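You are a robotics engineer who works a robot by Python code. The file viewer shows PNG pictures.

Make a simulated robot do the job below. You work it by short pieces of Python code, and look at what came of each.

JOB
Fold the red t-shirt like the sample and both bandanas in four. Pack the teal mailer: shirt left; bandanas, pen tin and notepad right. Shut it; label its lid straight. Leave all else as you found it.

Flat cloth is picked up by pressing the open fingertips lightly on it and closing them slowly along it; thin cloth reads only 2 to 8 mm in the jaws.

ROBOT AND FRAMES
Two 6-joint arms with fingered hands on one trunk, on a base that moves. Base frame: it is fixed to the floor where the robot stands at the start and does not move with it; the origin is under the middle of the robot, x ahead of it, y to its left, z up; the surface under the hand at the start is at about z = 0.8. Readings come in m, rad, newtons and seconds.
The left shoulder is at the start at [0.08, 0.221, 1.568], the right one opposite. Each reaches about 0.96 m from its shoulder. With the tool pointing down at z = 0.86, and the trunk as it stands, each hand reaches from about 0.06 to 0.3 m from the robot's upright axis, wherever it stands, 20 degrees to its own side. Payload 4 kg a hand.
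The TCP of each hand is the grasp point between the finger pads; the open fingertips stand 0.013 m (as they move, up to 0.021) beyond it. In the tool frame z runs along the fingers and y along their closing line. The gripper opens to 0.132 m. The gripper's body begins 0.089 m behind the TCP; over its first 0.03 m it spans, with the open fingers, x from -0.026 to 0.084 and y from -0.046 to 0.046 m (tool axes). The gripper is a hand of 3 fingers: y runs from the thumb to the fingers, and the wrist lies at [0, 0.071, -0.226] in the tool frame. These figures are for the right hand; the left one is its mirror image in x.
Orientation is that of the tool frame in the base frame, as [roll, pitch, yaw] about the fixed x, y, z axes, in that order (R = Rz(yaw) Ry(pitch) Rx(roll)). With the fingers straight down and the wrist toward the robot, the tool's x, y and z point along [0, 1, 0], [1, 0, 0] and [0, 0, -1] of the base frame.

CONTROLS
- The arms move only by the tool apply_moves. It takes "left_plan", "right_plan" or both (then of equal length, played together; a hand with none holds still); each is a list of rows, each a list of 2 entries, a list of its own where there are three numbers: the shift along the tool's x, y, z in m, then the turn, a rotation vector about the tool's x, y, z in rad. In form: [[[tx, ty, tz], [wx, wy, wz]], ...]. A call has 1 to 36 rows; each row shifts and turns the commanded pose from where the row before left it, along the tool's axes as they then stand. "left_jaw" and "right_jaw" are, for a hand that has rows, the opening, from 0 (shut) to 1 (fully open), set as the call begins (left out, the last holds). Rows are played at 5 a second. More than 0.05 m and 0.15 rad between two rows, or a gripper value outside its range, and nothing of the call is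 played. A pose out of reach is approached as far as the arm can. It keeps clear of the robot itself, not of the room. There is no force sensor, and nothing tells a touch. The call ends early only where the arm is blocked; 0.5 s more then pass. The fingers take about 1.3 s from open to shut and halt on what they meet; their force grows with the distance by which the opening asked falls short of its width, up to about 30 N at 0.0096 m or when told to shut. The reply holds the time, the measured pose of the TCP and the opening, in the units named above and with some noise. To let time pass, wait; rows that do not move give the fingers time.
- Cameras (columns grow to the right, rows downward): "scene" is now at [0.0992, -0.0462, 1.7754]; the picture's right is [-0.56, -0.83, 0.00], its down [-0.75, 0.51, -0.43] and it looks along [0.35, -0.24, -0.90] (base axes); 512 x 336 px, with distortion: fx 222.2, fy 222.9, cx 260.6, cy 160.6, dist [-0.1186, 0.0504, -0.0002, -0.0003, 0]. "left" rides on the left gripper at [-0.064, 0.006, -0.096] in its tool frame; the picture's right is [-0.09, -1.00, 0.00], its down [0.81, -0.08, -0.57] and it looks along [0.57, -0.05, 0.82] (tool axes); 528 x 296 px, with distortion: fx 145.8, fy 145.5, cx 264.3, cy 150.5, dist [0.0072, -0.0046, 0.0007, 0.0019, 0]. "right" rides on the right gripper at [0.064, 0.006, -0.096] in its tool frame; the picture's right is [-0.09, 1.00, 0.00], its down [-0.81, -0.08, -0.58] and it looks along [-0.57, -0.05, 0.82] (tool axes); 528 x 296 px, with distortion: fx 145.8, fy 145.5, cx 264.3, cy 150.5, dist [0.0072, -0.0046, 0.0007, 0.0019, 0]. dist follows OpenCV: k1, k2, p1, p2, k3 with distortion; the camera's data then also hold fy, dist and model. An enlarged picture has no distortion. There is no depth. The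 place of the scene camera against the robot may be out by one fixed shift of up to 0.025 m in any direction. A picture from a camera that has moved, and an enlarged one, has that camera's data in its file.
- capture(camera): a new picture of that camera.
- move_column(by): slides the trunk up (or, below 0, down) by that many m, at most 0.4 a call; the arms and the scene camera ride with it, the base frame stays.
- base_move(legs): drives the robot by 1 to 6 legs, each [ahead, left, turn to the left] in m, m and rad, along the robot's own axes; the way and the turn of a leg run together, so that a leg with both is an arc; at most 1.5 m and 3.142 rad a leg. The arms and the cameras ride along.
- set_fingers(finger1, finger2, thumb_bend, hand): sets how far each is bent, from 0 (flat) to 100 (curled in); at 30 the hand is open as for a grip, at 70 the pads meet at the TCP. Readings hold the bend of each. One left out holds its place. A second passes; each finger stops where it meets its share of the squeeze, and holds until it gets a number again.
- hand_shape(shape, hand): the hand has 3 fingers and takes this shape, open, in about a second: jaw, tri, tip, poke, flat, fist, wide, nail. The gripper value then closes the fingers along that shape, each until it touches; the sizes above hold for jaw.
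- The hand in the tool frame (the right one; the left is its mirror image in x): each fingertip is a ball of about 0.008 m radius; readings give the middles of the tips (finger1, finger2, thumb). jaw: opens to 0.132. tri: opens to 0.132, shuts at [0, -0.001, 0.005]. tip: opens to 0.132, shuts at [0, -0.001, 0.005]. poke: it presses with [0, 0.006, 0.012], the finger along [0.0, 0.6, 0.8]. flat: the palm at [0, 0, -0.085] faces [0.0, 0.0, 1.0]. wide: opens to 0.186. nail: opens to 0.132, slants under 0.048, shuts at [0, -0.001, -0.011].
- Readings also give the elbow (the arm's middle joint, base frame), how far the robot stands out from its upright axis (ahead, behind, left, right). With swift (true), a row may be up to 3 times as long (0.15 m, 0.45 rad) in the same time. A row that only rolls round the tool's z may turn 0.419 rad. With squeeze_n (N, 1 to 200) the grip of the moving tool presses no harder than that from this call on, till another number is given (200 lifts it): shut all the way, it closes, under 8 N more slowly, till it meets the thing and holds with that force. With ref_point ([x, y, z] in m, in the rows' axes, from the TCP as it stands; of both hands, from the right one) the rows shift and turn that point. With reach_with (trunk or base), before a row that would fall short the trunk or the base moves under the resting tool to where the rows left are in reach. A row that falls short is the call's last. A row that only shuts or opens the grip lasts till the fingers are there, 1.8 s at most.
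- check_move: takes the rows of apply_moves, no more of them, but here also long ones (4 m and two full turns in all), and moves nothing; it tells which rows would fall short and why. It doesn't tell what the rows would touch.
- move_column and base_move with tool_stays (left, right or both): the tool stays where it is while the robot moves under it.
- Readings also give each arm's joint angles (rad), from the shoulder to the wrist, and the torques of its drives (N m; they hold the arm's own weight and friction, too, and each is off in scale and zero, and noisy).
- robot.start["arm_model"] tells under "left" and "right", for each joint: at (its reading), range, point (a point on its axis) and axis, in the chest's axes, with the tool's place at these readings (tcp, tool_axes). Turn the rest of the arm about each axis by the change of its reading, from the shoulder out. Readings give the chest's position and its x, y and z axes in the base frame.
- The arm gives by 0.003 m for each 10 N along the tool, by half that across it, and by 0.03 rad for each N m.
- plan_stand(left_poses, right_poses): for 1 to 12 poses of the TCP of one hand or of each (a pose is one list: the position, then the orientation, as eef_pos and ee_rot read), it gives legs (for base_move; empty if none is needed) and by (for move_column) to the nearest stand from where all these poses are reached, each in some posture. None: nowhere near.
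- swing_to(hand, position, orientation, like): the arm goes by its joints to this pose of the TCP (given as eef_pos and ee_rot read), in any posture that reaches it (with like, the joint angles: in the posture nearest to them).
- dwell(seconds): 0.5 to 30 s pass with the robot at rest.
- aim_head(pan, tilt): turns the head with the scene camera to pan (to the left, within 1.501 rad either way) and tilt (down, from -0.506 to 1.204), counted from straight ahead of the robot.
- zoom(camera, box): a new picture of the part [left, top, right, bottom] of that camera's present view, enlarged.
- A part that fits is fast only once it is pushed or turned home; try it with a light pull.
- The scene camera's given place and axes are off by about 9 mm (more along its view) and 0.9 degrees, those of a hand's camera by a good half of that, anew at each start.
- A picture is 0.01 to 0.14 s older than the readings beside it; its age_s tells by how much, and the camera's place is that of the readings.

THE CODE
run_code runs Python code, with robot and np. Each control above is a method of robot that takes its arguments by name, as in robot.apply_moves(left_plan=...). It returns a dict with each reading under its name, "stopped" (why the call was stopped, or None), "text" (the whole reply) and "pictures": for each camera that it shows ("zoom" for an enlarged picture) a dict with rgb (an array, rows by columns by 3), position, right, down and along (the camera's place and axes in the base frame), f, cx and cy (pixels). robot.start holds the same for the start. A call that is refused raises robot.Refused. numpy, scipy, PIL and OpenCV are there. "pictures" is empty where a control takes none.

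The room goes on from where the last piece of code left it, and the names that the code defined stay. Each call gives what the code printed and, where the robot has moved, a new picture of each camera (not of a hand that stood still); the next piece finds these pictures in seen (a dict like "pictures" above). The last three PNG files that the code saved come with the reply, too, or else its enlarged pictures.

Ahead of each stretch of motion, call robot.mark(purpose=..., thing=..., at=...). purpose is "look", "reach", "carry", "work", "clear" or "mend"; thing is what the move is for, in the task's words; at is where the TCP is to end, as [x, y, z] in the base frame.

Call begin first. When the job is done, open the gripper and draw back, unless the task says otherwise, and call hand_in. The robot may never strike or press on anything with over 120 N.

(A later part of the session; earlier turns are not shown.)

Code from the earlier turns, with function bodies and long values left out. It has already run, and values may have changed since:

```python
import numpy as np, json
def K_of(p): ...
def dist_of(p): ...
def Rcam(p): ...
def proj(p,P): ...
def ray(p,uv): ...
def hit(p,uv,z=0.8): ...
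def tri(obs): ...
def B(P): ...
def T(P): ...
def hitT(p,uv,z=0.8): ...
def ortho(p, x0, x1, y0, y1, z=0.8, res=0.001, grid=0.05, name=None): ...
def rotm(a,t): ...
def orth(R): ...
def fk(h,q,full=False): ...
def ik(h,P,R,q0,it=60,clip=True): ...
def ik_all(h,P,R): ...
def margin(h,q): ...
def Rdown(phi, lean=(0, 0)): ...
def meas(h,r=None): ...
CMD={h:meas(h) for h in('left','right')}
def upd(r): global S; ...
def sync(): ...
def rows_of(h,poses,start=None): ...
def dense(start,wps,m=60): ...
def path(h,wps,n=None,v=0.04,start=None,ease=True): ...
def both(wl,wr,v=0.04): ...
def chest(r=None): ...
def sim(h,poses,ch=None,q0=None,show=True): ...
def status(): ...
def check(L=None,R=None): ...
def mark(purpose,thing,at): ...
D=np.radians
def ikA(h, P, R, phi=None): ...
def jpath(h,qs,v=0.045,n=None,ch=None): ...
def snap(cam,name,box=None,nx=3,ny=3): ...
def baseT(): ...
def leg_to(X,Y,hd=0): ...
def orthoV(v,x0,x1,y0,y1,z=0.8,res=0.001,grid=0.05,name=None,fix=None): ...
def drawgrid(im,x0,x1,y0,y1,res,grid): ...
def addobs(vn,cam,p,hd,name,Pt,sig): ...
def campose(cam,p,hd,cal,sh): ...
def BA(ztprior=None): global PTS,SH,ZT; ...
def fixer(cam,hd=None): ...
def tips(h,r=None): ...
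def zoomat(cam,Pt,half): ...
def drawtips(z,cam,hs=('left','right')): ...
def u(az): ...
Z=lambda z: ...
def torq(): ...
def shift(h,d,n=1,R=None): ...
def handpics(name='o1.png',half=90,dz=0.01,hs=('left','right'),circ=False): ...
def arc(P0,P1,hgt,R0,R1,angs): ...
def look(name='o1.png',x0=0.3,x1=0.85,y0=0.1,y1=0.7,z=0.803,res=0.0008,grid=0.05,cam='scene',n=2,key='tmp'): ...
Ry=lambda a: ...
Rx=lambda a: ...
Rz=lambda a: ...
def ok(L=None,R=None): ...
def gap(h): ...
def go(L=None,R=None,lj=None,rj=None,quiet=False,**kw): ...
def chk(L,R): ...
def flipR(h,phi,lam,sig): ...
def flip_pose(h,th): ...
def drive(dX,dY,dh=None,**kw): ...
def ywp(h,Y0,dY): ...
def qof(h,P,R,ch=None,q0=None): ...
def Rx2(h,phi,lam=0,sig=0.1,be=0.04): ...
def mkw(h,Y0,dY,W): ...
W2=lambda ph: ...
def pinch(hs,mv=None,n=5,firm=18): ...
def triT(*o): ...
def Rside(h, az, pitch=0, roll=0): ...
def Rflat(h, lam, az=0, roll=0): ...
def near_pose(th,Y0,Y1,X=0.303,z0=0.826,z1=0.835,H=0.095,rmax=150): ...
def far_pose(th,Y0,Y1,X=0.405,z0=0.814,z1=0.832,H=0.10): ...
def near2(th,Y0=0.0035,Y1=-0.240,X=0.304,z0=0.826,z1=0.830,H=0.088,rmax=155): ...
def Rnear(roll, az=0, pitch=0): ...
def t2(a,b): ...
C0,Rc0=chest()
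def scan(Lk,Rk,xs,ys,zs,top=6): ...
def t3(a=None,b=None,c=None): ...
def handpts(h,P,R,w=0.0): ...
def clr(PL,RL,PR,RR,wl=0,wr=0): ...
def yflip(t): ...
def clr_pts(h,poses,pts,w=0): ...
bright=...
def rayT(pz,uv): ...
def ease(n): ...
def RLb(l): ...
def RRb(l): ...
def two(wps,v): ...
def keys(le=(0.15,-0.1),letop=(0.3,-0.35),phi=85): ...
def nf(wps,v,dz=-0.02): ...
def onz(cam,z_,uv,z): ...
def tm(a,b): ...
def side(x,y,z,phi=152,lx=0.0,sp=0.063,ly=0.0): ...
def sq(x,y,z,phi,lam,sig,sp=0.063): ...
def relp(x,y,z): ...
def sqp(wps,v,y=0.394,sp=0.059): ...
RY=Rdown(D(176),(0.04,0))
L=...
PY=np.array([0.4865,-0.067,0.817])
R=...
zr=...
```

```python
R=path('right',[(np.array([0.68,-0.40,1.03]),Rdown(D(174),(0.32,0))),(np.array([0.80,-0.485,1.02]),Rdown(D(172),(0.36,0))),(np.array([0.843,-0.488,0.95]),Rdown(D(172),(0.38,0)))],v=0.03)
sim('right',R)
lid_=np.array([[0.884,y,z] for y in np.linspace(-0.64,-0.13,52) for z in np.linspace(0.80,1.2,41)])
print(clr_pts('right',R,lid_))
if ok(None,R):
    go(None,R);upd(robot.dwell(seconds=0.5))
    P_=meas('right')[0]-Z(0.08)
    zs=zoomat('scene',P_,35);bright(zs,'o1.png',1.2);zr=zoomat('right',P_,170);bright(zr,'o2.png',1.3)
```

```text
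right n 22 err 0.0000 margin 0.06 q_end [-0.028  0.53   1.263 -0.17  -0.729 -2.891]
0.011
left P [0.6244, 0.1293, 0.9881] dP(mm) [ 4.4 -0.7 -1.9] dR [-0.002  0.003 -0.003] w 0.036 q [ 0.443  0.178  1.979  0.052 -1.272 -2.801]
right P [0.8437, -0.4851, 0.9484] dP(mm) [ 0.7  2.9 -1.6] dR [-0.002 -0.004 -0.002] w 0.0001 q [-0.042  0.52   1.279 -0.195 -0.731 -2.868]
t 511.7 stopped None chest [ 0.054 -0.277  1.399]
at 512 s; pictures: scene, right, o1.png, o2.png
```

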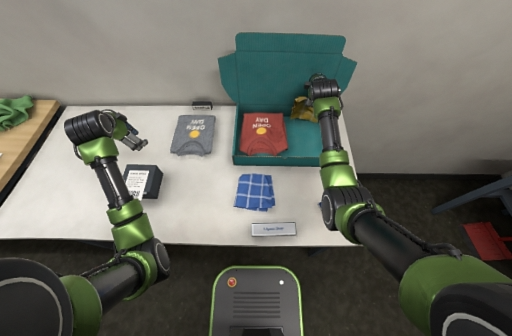

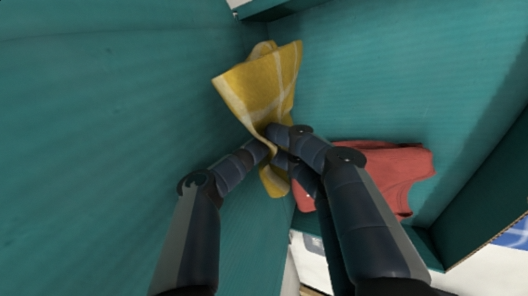

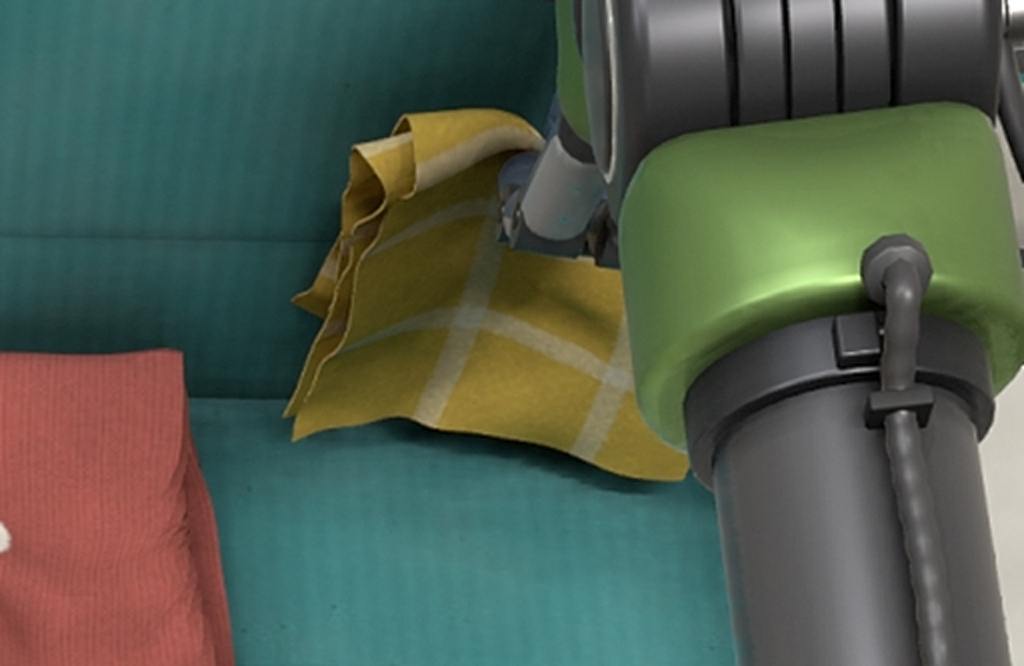

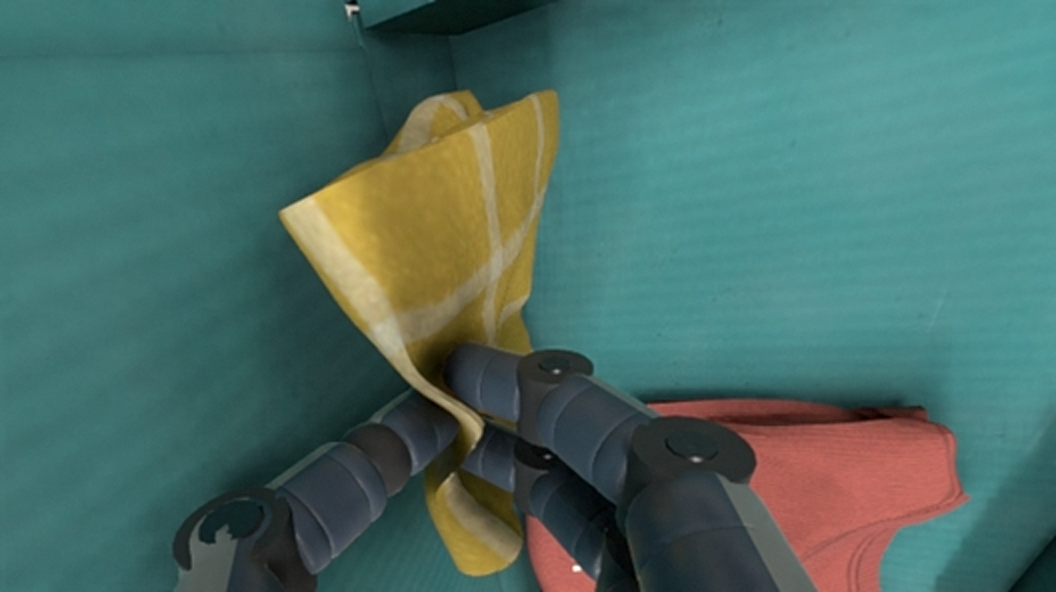

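```python
R=path('right',[(np.array([0.826,-0.488,0.933]),Rdown(D(172),(0.34,0))),(np.array([0.765,-0.489,0.87]),Rdown(D(173),(0.2,0))),(np.array([0.733,-0.489,0.830]),Rdown(D(174),(0.08,0)))],v=0.013)
sim('right',R)
if ok(None,R):
    go(None,R);print(gap('right'))
    P_=np.array([0.78,-0.485,0.81])
    zs=zoomat('scene',P_,35);bright(zs,'o1.png',1.2);zr=zoomat('right',P_,200);bright(zr,'o2.png',1.3)
```

```text
right n 14 err 0.0000 margin 0.03 q_end [-0.027  0.372  1.266 -0.112 -0.868 -2.968]
left P [0.6246, 0.1295, 0.9901] dP(mm) [ 4.6 -0.5  0.1] dR [-0.002  0.003 -0.003] w 0.036 q [ 0.442  0.178  1.977  0.051 -1.272 -2.8  ]
right P [0.7335, -0.4864, 0.8288] dP(mm) [ 0.5  2.6 -1.2] dR [-0.003 -0.002 -0.003] w 0.0001 q [-0.038  0.361  1.285 -0.126 -0.873 -2.951]
t 515.5 stopped None chest [ 0.054 -0.277  1.399]
[12.7 12.8]
at 515 s; pictures: scene, right, o1.png, o2.png
```

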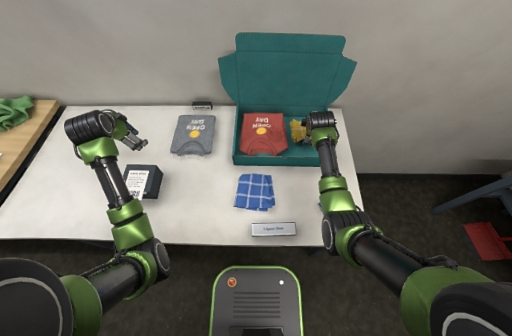

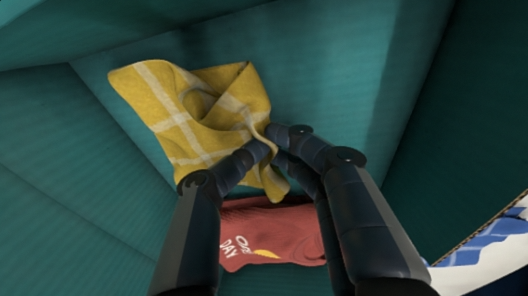

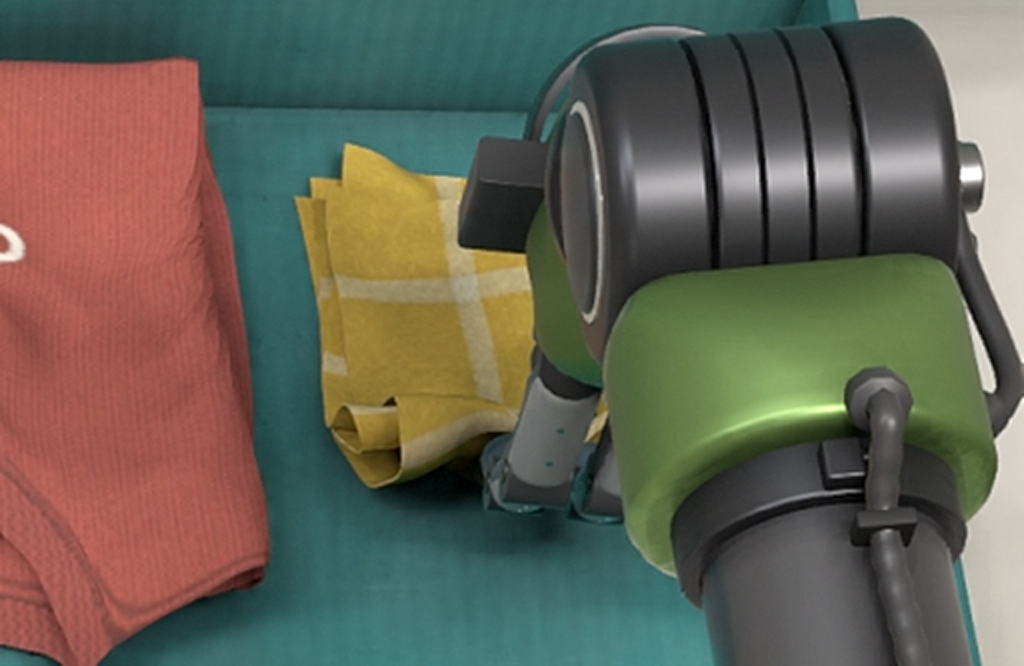

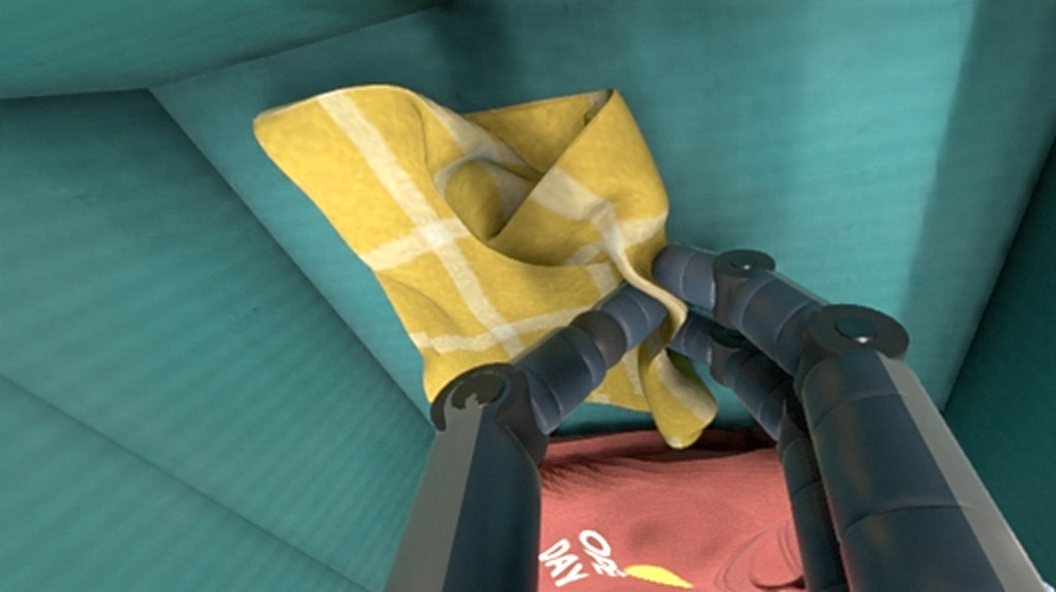

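```python
mark('clear','yellow bandana',[0.70,-0.53,0.90])
P0,R0=CMD['right']
go(None,shift('right',[0.002,0,-0.001],3,R=Rdown(D(171),(0.04,0))),rj=0.024/0.132,quiet=True)
z1=zoomat('right',np.array([0.77,-0.50,0.81]),150);bright(z1,'o1.png',1.3);print(tips('right'))
look('o2.png',0.69,0.89,-0.59,-0.39,z=0.82,res=0.0003,cam='right',grid=0.02)
```

```text
[[ 0.713 -0.494  0.82 ]
 [ 0.717 -0.471  0.82 ]
 [ 0.755 -0.49   0.822]]
at 517 s; pictures: scene, right, o1.png, o2.png
```

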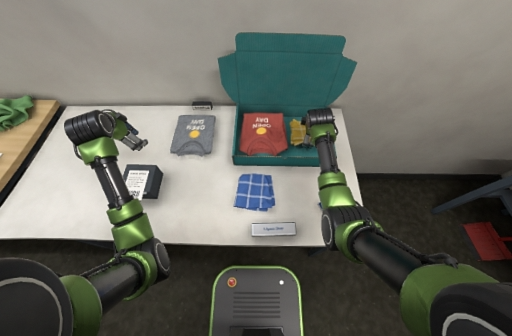

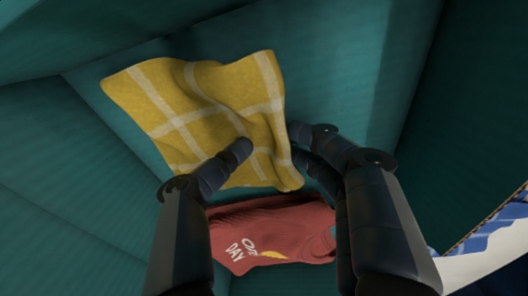

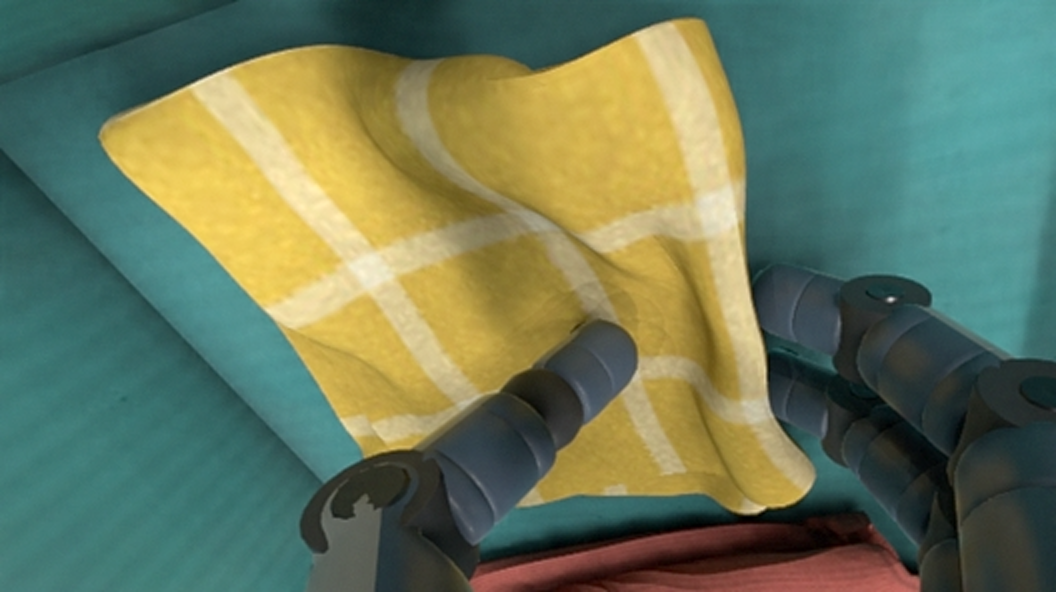

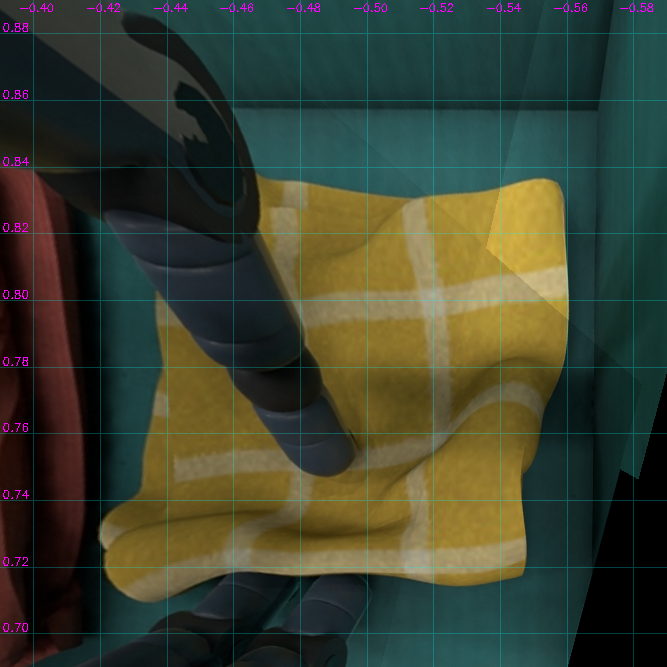

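```python
PB=np.array([0.513,-0.213,0.8165]);RB=Rdown(D(90),(0.17,0))
mark('reach','blue bandana',PB)
R=path('right',[(np.array([0.728,-0.487,0.87]),Rdown(D(168),(0.1,0))),(np.array([0.69,-0.44,0.925]),Rdown(D(150),(0.25,0.05))),(np.array([0.555,-0.27,0.905]),Rdown(D(108),(0.35,0.05))),(PB+Z(0.035)+[-0.004,0,0],Rdown(D(92),(0.25,0)))],v=0.04)
sim('right',R+[(PB,RB)])
wall_=np.array([[0.625,y,0.872] for y in np.linspace(-0.585,-0.185,41)]+[[x,y,0.872] for x in np.linspace(0.625,0.885,27) for y in(-0.188,-0.58)])
print(clr_pts('right',R,wall_,0.036))
if ok(None,R):
    go(None,R,rj=0.036/0.132);print(tips('right'))
    look('o1.png',0.42,0.62,-0.36,-0.16,z=0.808,res=0.0003,cam='right',grid=0.02)
    look('o2.png',0.60,0.92,-0.60,-0.17,z=0.82,res=0.0005)
```

```text
right n 15 err 0.0143 margin 0.00 q_end [-0.796  0.311  1.328 -0.638 -2.003 -0.878]
0.027
right hand would fall short: row 14 (row 14: joint 5 at its end (1 is at the shoulder); short by 0.017 m and 0.052 rad; the last pose is in reach with the trunk moved by 0.05 m; with reach_with the robot looks for a place from which the rows are in reach)
right fingertips at the last pose, as now bent (base frame): [[0.305, -0.437, 0.841], [0.325, -0.45, 0.846], [0.292, -0.479, 0.844]]
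at 517 s; pictures: scene
```

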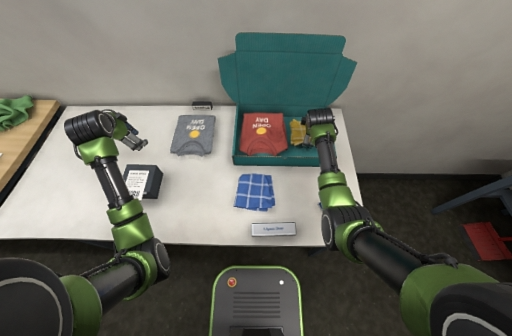

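```python
ch=(chest()[0]+Z(0.06),Rc0)
for P,phi,le in((PB,88,(0.05,0)),(PB+Z(0.035),90,(0.15,0)),([0.53,-0.28,1.02],120,(0.4,0.1)),([0.843,-0.485,0.96],170,(0.38,0)),([0.735,-0.485,0.84],170,(0.1,0)),([0.367,-0.343,0.82],180,(0,0)),([0.427,-0.559,0.815],113,(0,0))):
    print(P,phi,qof('right',P,Rdown(D(phi),le),ch).round(2))
```

```text
[ 0.513 -0.213  0.817] 88 [-0.76  0.4   1.02 -0.53 -1.89 -0.81]
[ 0.513 -0.213  0.852] 90 [-0.79  0.32  1.24 -0.61 -1.95 -0.84]
[0.53, -0.28, 1.02] 120 [-0.74  0.06  2.01 -0.9  -1.77 -1.54]
[0.843, -0.485, 0.96] 170 [-0.04  0.53  1.12 -0.26 -0.6  -2.77]
[0.735, -0.485, 0.84] 170 [-0.04  0.39  1.09 -0.22 -0.7  -2.8 ]
[0.367, -0.343, 0.82] 180 [-0.74 -0.41  1.93 -0.53 -1.04 -2.24]
[0.427, -0.559, 0.815] 113 [-0.01 -0.29  1.83 -0.66 -1.3  -1.86]
at 517 s; pictures: none, as the robot has not moved
```

```python
upd(robot.move_column(by=0.06));sync();status()
RB=Rdown(D(90),(0.08,0))
R=path('right',[(np.array([0.69,-0.44,0.925]),Rdown(D(150),(0.25,0.05))),(np.array([0.555,-0.27,0.90]),Rdown(D(110),(0.35,0.08))),(PB+Z(0.033)+[-0.004,0,0],Rdown(D(93),(0.2,0.02)))],v=0.04)
sim('right',R+[(PB,RB)]);print(clr_pts('right',R,wall_,0.036))
if ok(None,R):
    go(None,R,rj=0.036/0.132);print(tips('right'))
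    look('o1.png',0.42,0.62,-0.36,-0.16,z=0.808,res=0.0003,cam='right',grid=0.02)
    look('o2.png',0.60,0.92,-0.60,-0.17,z=0.82,res=0.0005)
```

```text
left P [0.6258, 0.1304, 1.0498] dP(mm) [0. 0. 0.] dR [0. 0. 0.] w 0.036 q [ 0.442  0.178  1.977  0.052 -1.272 -2.801]
right P [0.7347, -0.486, 0.8857] dP(mm) [0. 0. 0.] dR [0. 0. 0.] w 0.0235 q [-0.044  0.393  1.241 -0.162 -0.906 -2.885]
t 517.9 stopped None chest [ 0.055 -0.276  1.46 ]
right n 16 err 0.0000 margin 0.10 q_end [-0.77   0.378  1.057 -0.554 -1.87  -0.819]
0.026
left P [0.626, 0.1307, 1.0501] dP(mm) [0.2 0.3 0.3] dR [0. 0. 0.] w 0.036 q [ 0.44   0.18   1.977  0.049 -1.272 -2.8  ]
right P [0.5096, -0.2122, 0.8484] dP(mm) [ 0.6  0.8 -1.1] dR [-0.01  -0.001 -0.002] w 0.0349 q [-0.822  0.279  1.295 -0.648 -1.916 -0.843]
t 521.3 stopped None chest [ 0.054 -0.276  1.458]
[[ 0.498 -0.186  0.842]
 [ 0.521 -0.185  0.845]
 [ 0.512 -0.239  0.844]]
at 521 s; pictures: scene, right, left, o1.png, o2.png
```

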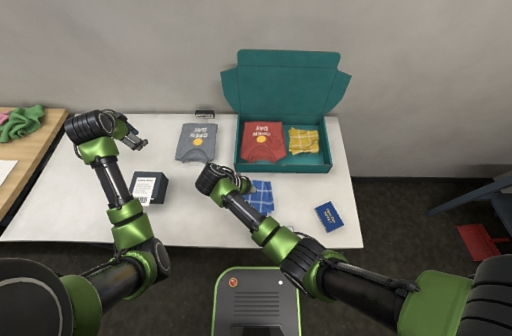

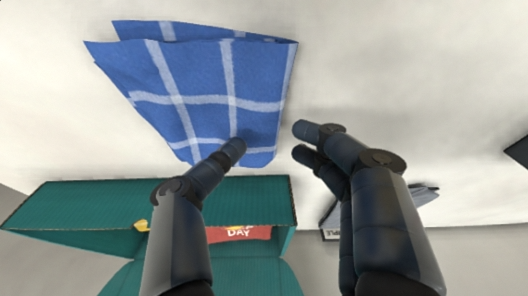

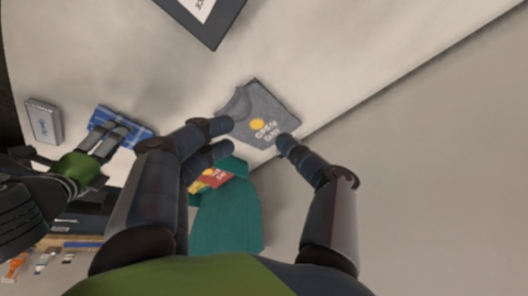

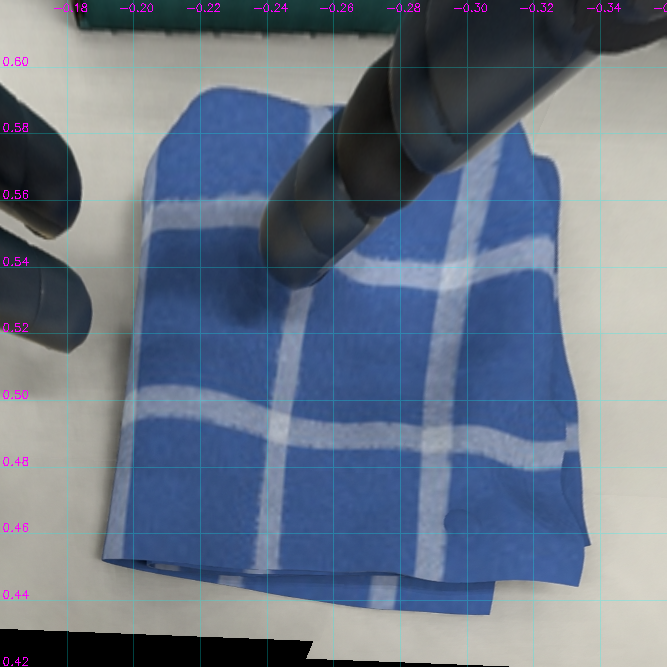

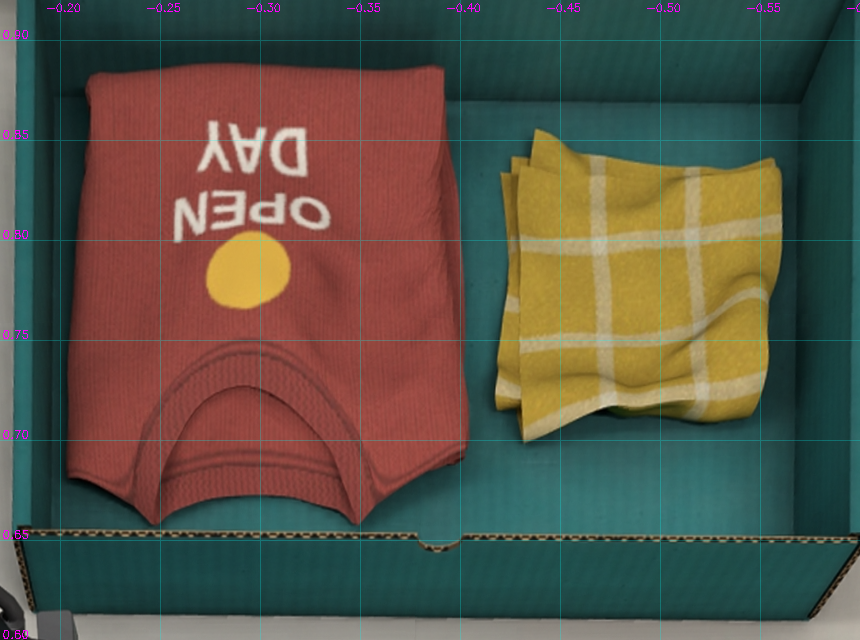

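```python
PB=np.array([0.516,-0.2135,0.816]);RB=Rdown(D(88),(0.07,-0.04))
go(None,path('right',[(PB,RB)],v=0.012),quiet=True);print(tips('right'))
pinch(['right'],mv={'right':[0,-0.003,0.001]},n=6,firm=16)
zr=zoomat('right',PB,150);bright(zr,'o1.png',1.1)
if gap('right').min()>9:
    mark('carry','blue bandana',[0.735,-0.485,0.85])
    R=path('right',[(np.array([0.516,-0.238,0.87]),Rdown(D(92),(0.2,0))),(np.array([0.52,-0.285,0.95]),Rdown(D(102),(0.35,0.05))),(np.array([0.56,-0.34,1.025]),Rdown(D(125),(0.38,0.05)))],v=0.02)
    sim('right',R)
    if ok(None,R):
        go(None,R);print(gap('right'))
        P_=meas('right')[0]-Z(0.07)
        zr=zoomat('right',P_,170);bright(zr,'o2.png',1.1);zs=zoomat('scene',P_,40);bright(zs,'o3.png',1.1)
```

```text
[[ 0.506 -0.186  0.809]
 [ 0.529 -0.187  0.809]
 [ 0.516 -0.24   0.812]]
slow [array([15.2, 16.2])]
firm [array([13.8, 14.4])]
right n 17 err 0.0000 margin 0.05 q_end [-0.58   0.04   2.051 -0.86  -1.645 -1.745]
left P [0.6259, 0.1304, 1.0502] dP(mm) [ 0.1 -0.   0.4] dR [0. 0. 0.] w 0.036 q [ 0.442  0.18   1.976  0.051 -1.272 -2.8  ]
right P [0.5591, -0.3384, 1.0249] dP(mm) [-0.9  1.6 -0.1] dR [-0.004 -0.002 -0.003] w 0.0 q [-0.6    0.038  2.054 -0.878 -1.66  -1.737]
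t 530.1 stopped None chest [ 0.052 -0.276  1.458]
[11.9 12.5]
at 531 s; pictures: scene, right, o1.png, o2.png, o3.png
```

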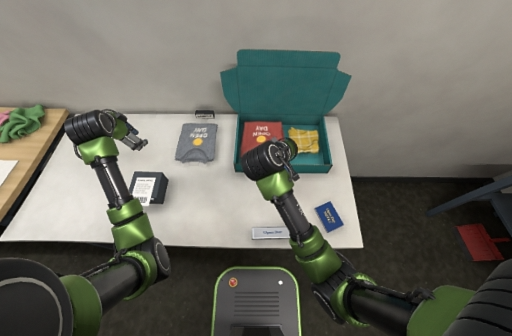

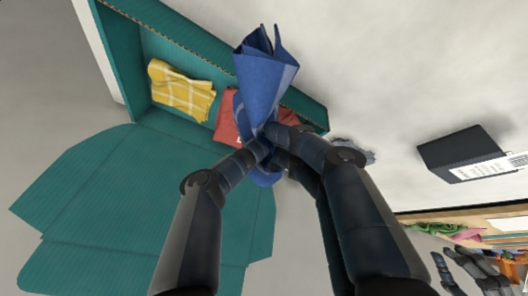

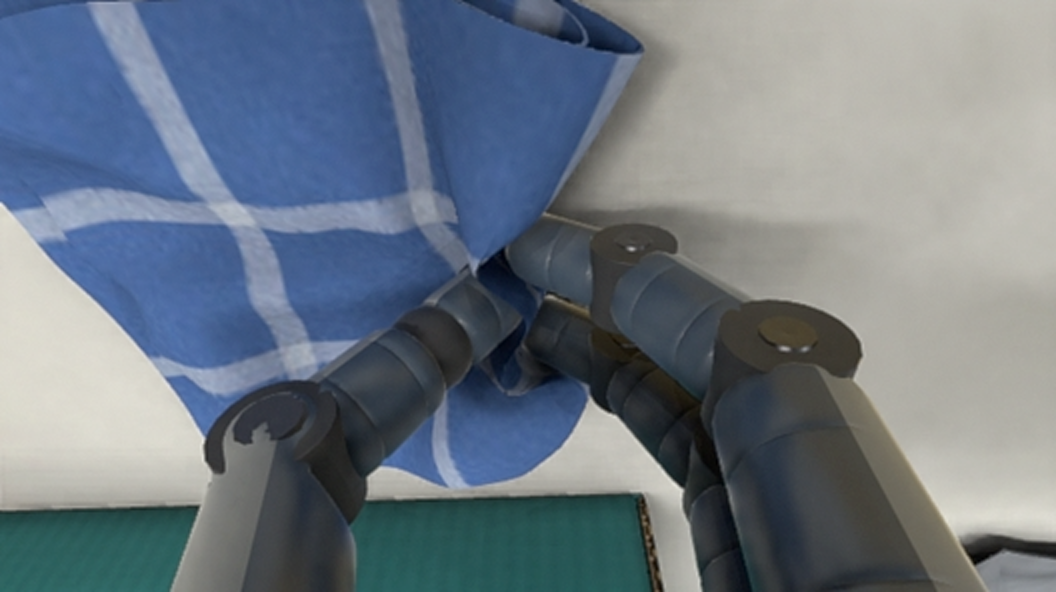

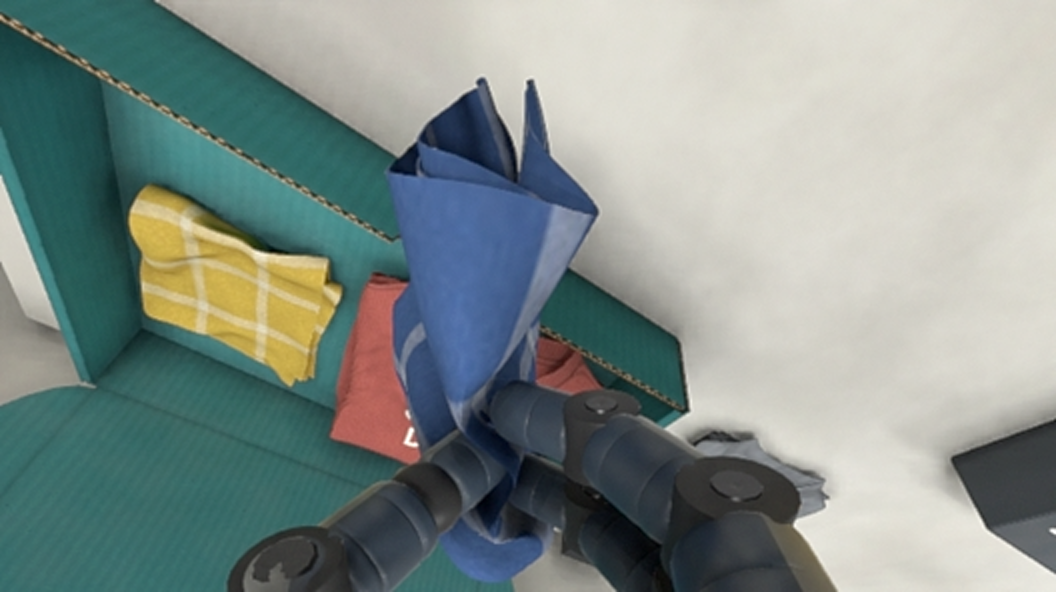

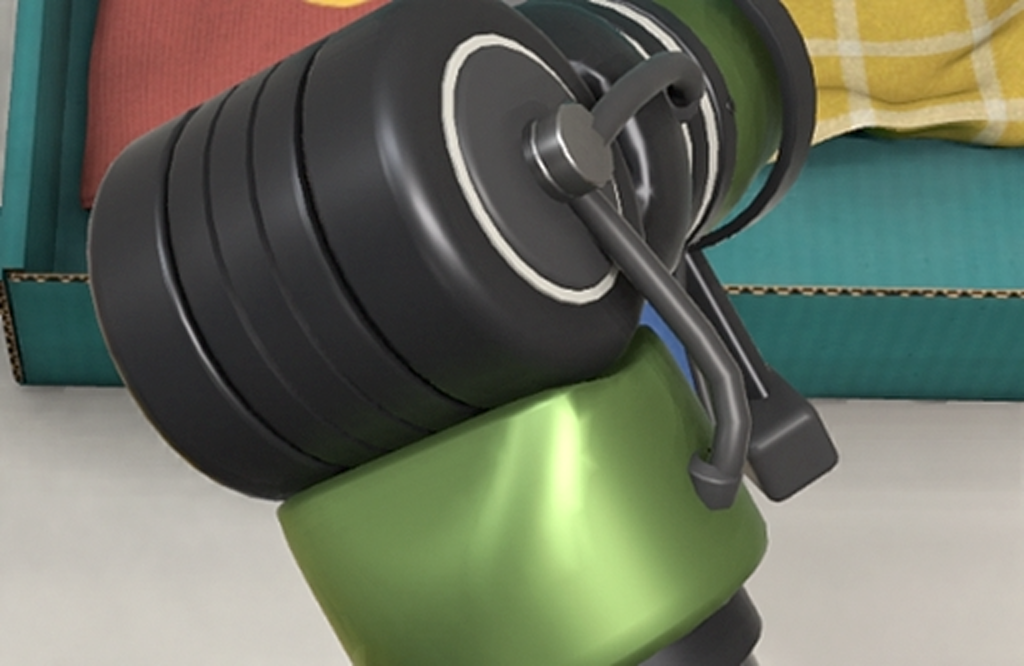

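```python
R=path('right',[(np.array([0.70,-0.44,1.035]),Rdown(D(155),(0.36,0.02))),(np.array([0.80,-0.485,1.025]),Rdown(D(170),(0.38,0))),(np.array([0.843,-0.489,0.975]),Rdown(D(172),(0.38,0)))],v=0.025)
sim('right',R);print(clr_pts('right',R,lid_))
if ok(None,R):
    go(None,R);upd(robot.dwell(seconds=0.5))
    P_=meas('right')[0]-Z(0.08)
    zs=zoomat('scene',P_,35);bright(zs,'o1.png',1.2);zr=zoomat('right',P_,170);bright(zr,'o2.png',1.3)
```

```text
right n 17 err 0.0000 margin 0.14 q_end [-0.027  0.53   1.163 -0.192 -0.631 -2.864]
0.012
left P [0.6246, 0.129, 1.0484] dP(mm) [-1.2 -1.4 -1.4] dR [0. 0. 0.] w 0.036 q [ 0.442  0.178  1.979  0.052 -1.274 -2.801]
right P [0.8431, -0.4894, 0.9754] dP(mm) [ 0.1 -0.4  0.4] dR [-0.007  0.001 -0.003] w 0.0 q [-0.037  0.51   1.203 -0.215 -0.653 -2.848]
t 534.6 stopped None chest [ 0.055 -0.277  1.458]
at 535 s; pictures: scene, right, o1.png, o2.png
```

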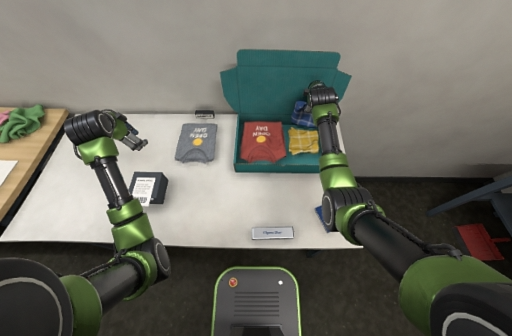

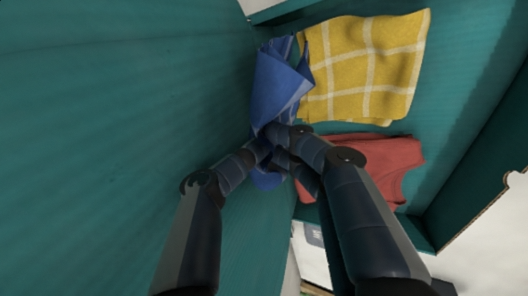

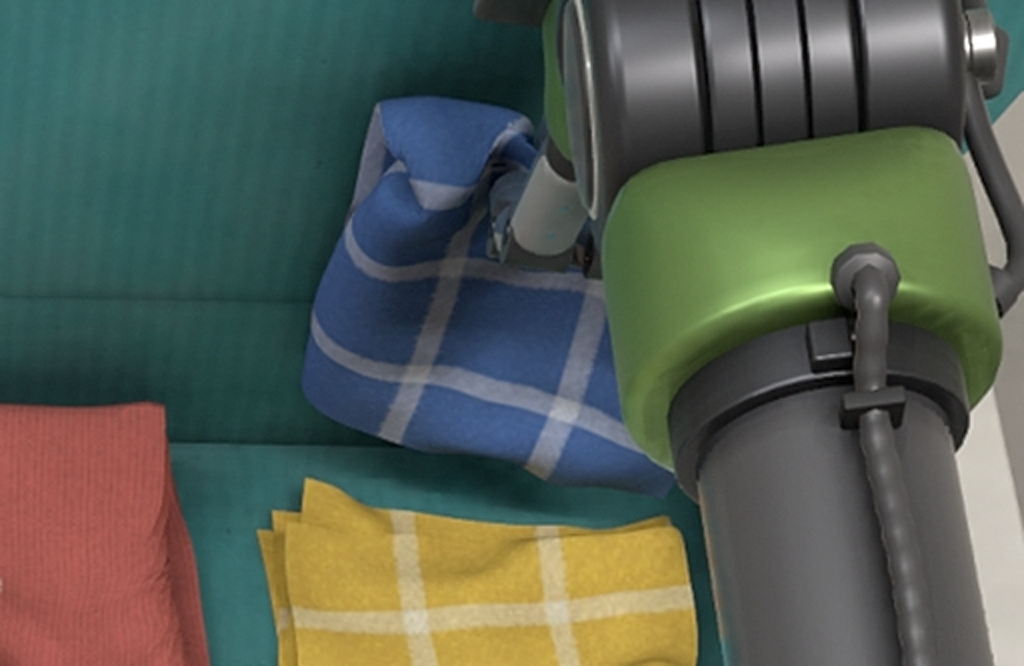

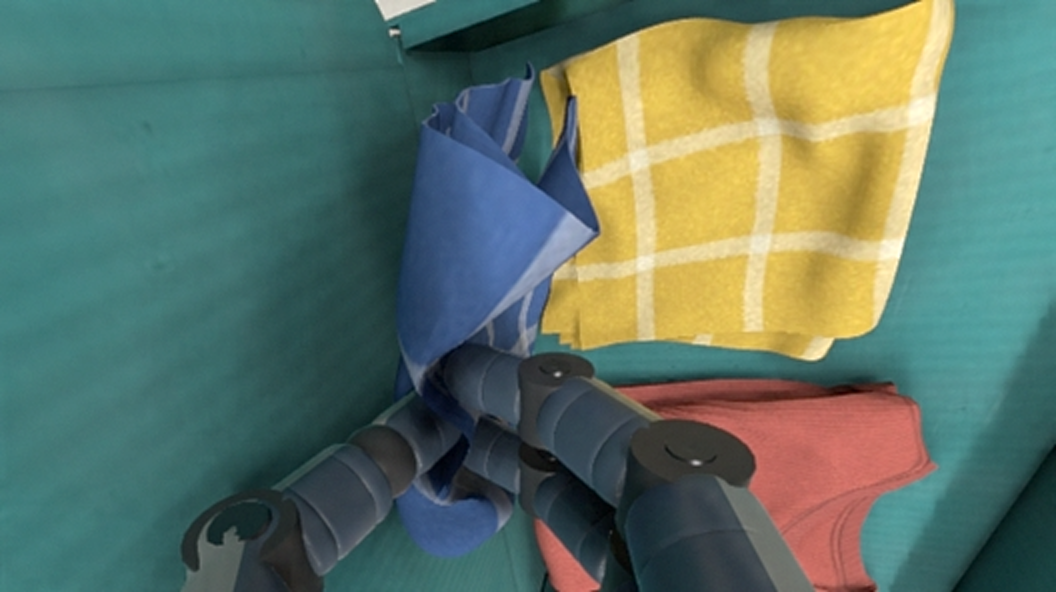

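```python
R=path('right',[(np.array([0.833,-0.486,0.953]),Rdown(D(172),(0.35,0))),(np.array([0.768,-0.484,0.885]),Rdown(D(172),(0.2,0))),(np.array([0.733,-0.483,0.845]),Rdown(D(172),(0.06,0)))],v=0.013)
sim('right',R)
if ok(None,R):
    go(None,R);print(gap('right'))
    P_=np.array([0.78,-0.485,0.82])
    zs=zoomat('scene',P_,35);bright(zs,'o1.png',1.2);zr=zoomat('right',P_,200);bright(zr,'o2.png',1.5)
```

```text
right n 15 err 0.0000 margin 0.13 q_end [-0.043  0.402  1.097 -0.172 -0.756 -2.876]
left P [0.6248, 0.1291, 1.0482] dP(mm) [-1.  -1.4 -1.6] dR [0. 0. 0.] w 0.036 q [ 0.442  0.178  1.979  0.051 -1.272 -2.8  ]
right P [0.7328, -0.4825, 0.8465] dP(mm) [-0.2  0.5  1.5] dR [-0.006 -0.004 -0.005] w 0.0 q [-0.052  0.386  1.127 -0.194 -0.77  -2.855]
t 538.4 stopped None chest [ 0.054 -0.277  1.458]
[11.9 12.5]
at 539 s; pictures: scene, right, o1.png, o2.png
```

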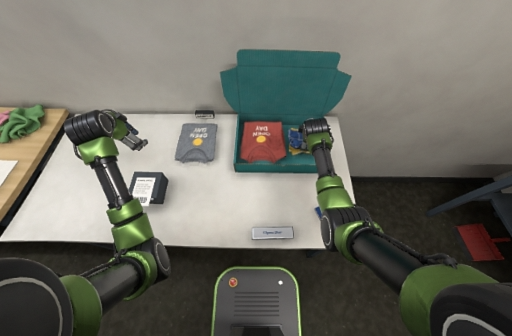

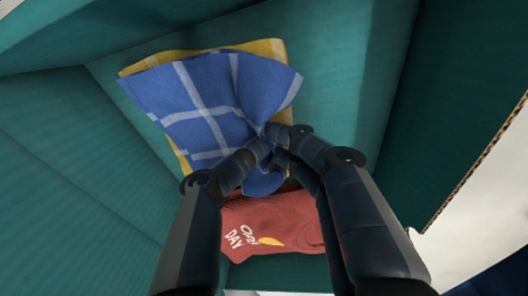

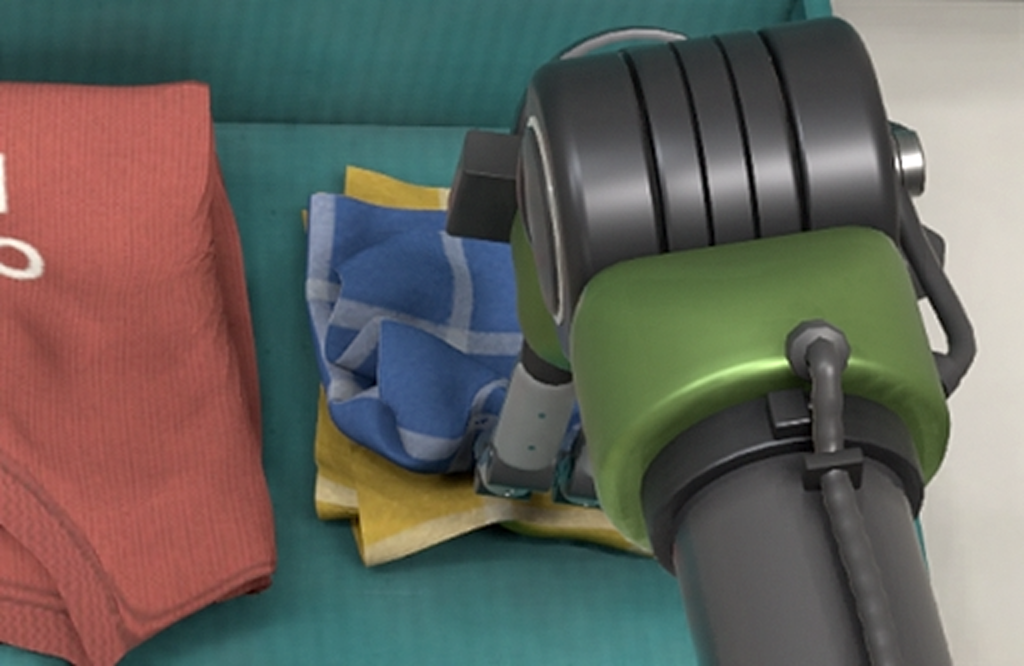

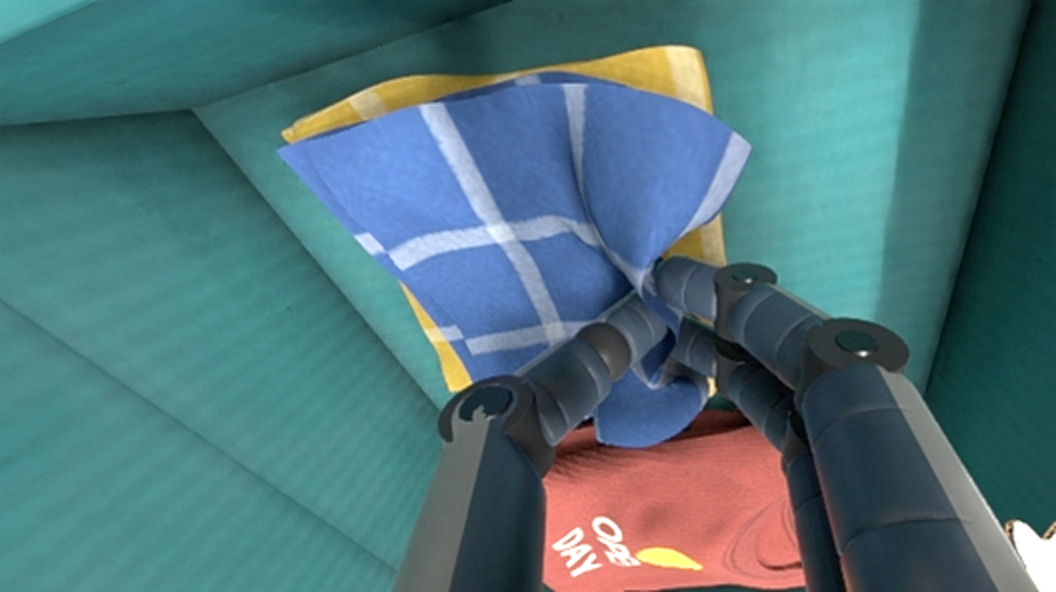

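```python
mark('clear','blue bandana',[0.72,-0.483,0.89])
go(None,shift('right',[-0.006,0,-0.006],2),quiet=True)
go(None,shift('right',[-0.004,0,0],3),rj=0.03/0.132,quiet=True)
P_=np.array([0.78,-0.485,0.82])
zs=zoomat('scene',P_,35);bright(zs,'o1.png',1.2);zr=zoomat('right',P_,200);bright(zr,'o2.png',1.5)
```

```text
at 541 s; pictures: scene, right, o1.png, o2.png
```

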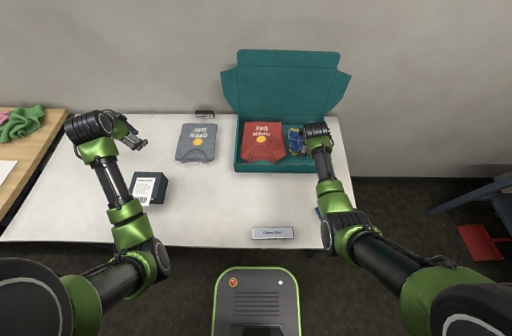

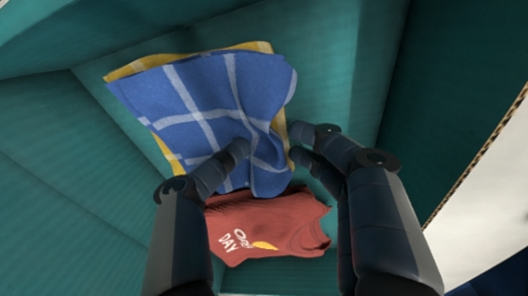

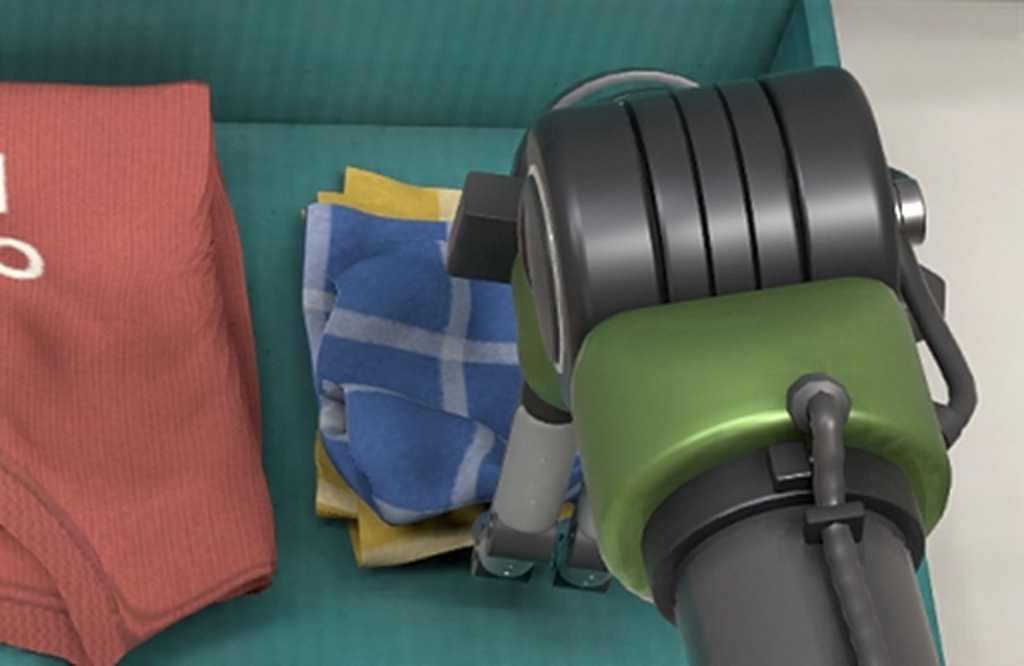

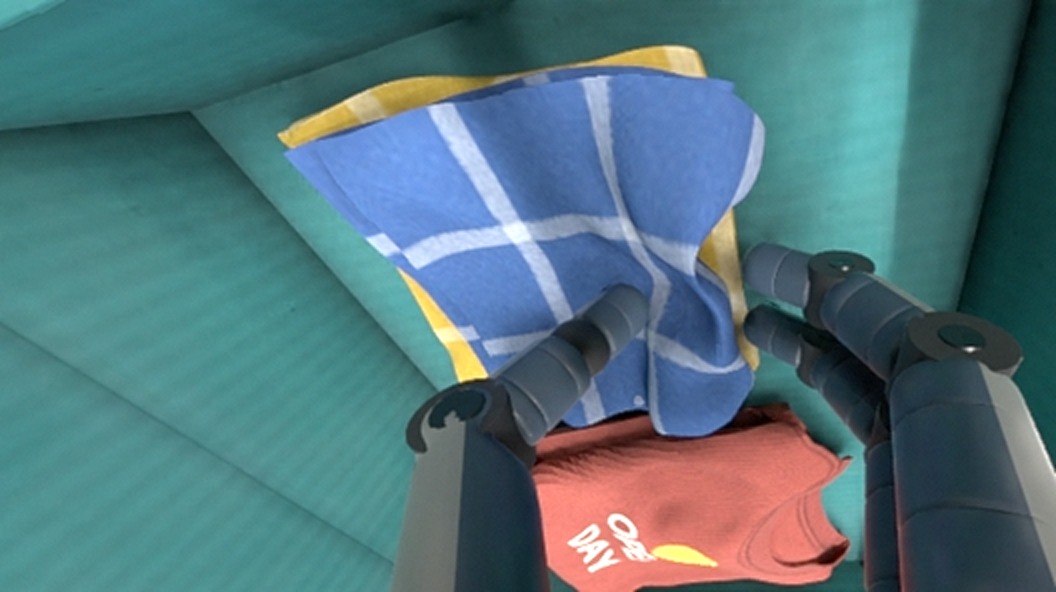

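```python
R=path('right',[(np.array([0.72,-0.483,0.885]),Rdown(D(172),(0.1,0))),(np.array([0.675,-0.47,0.925]),Rdown(D(174),(0.2,0)))],v=0.03)
if ok(None,R):go(None,R,quiet=True)
P_=np.array([0.77,-0.48,0.82])
zs=zoomat('scene',P_,30);bright(zs,'o1.png',1.2);zr=zoomat('right',P_,110);bright(zr,'o2.png',1.5)
look('o3.png',0.68,0.88,-0.59,-0.39,z=0.828,res=0.0003,cam='right',grid=0.02)
```

```text
at 542 s; pictures: scene, right, o1.png, o2.png, o3.png
```

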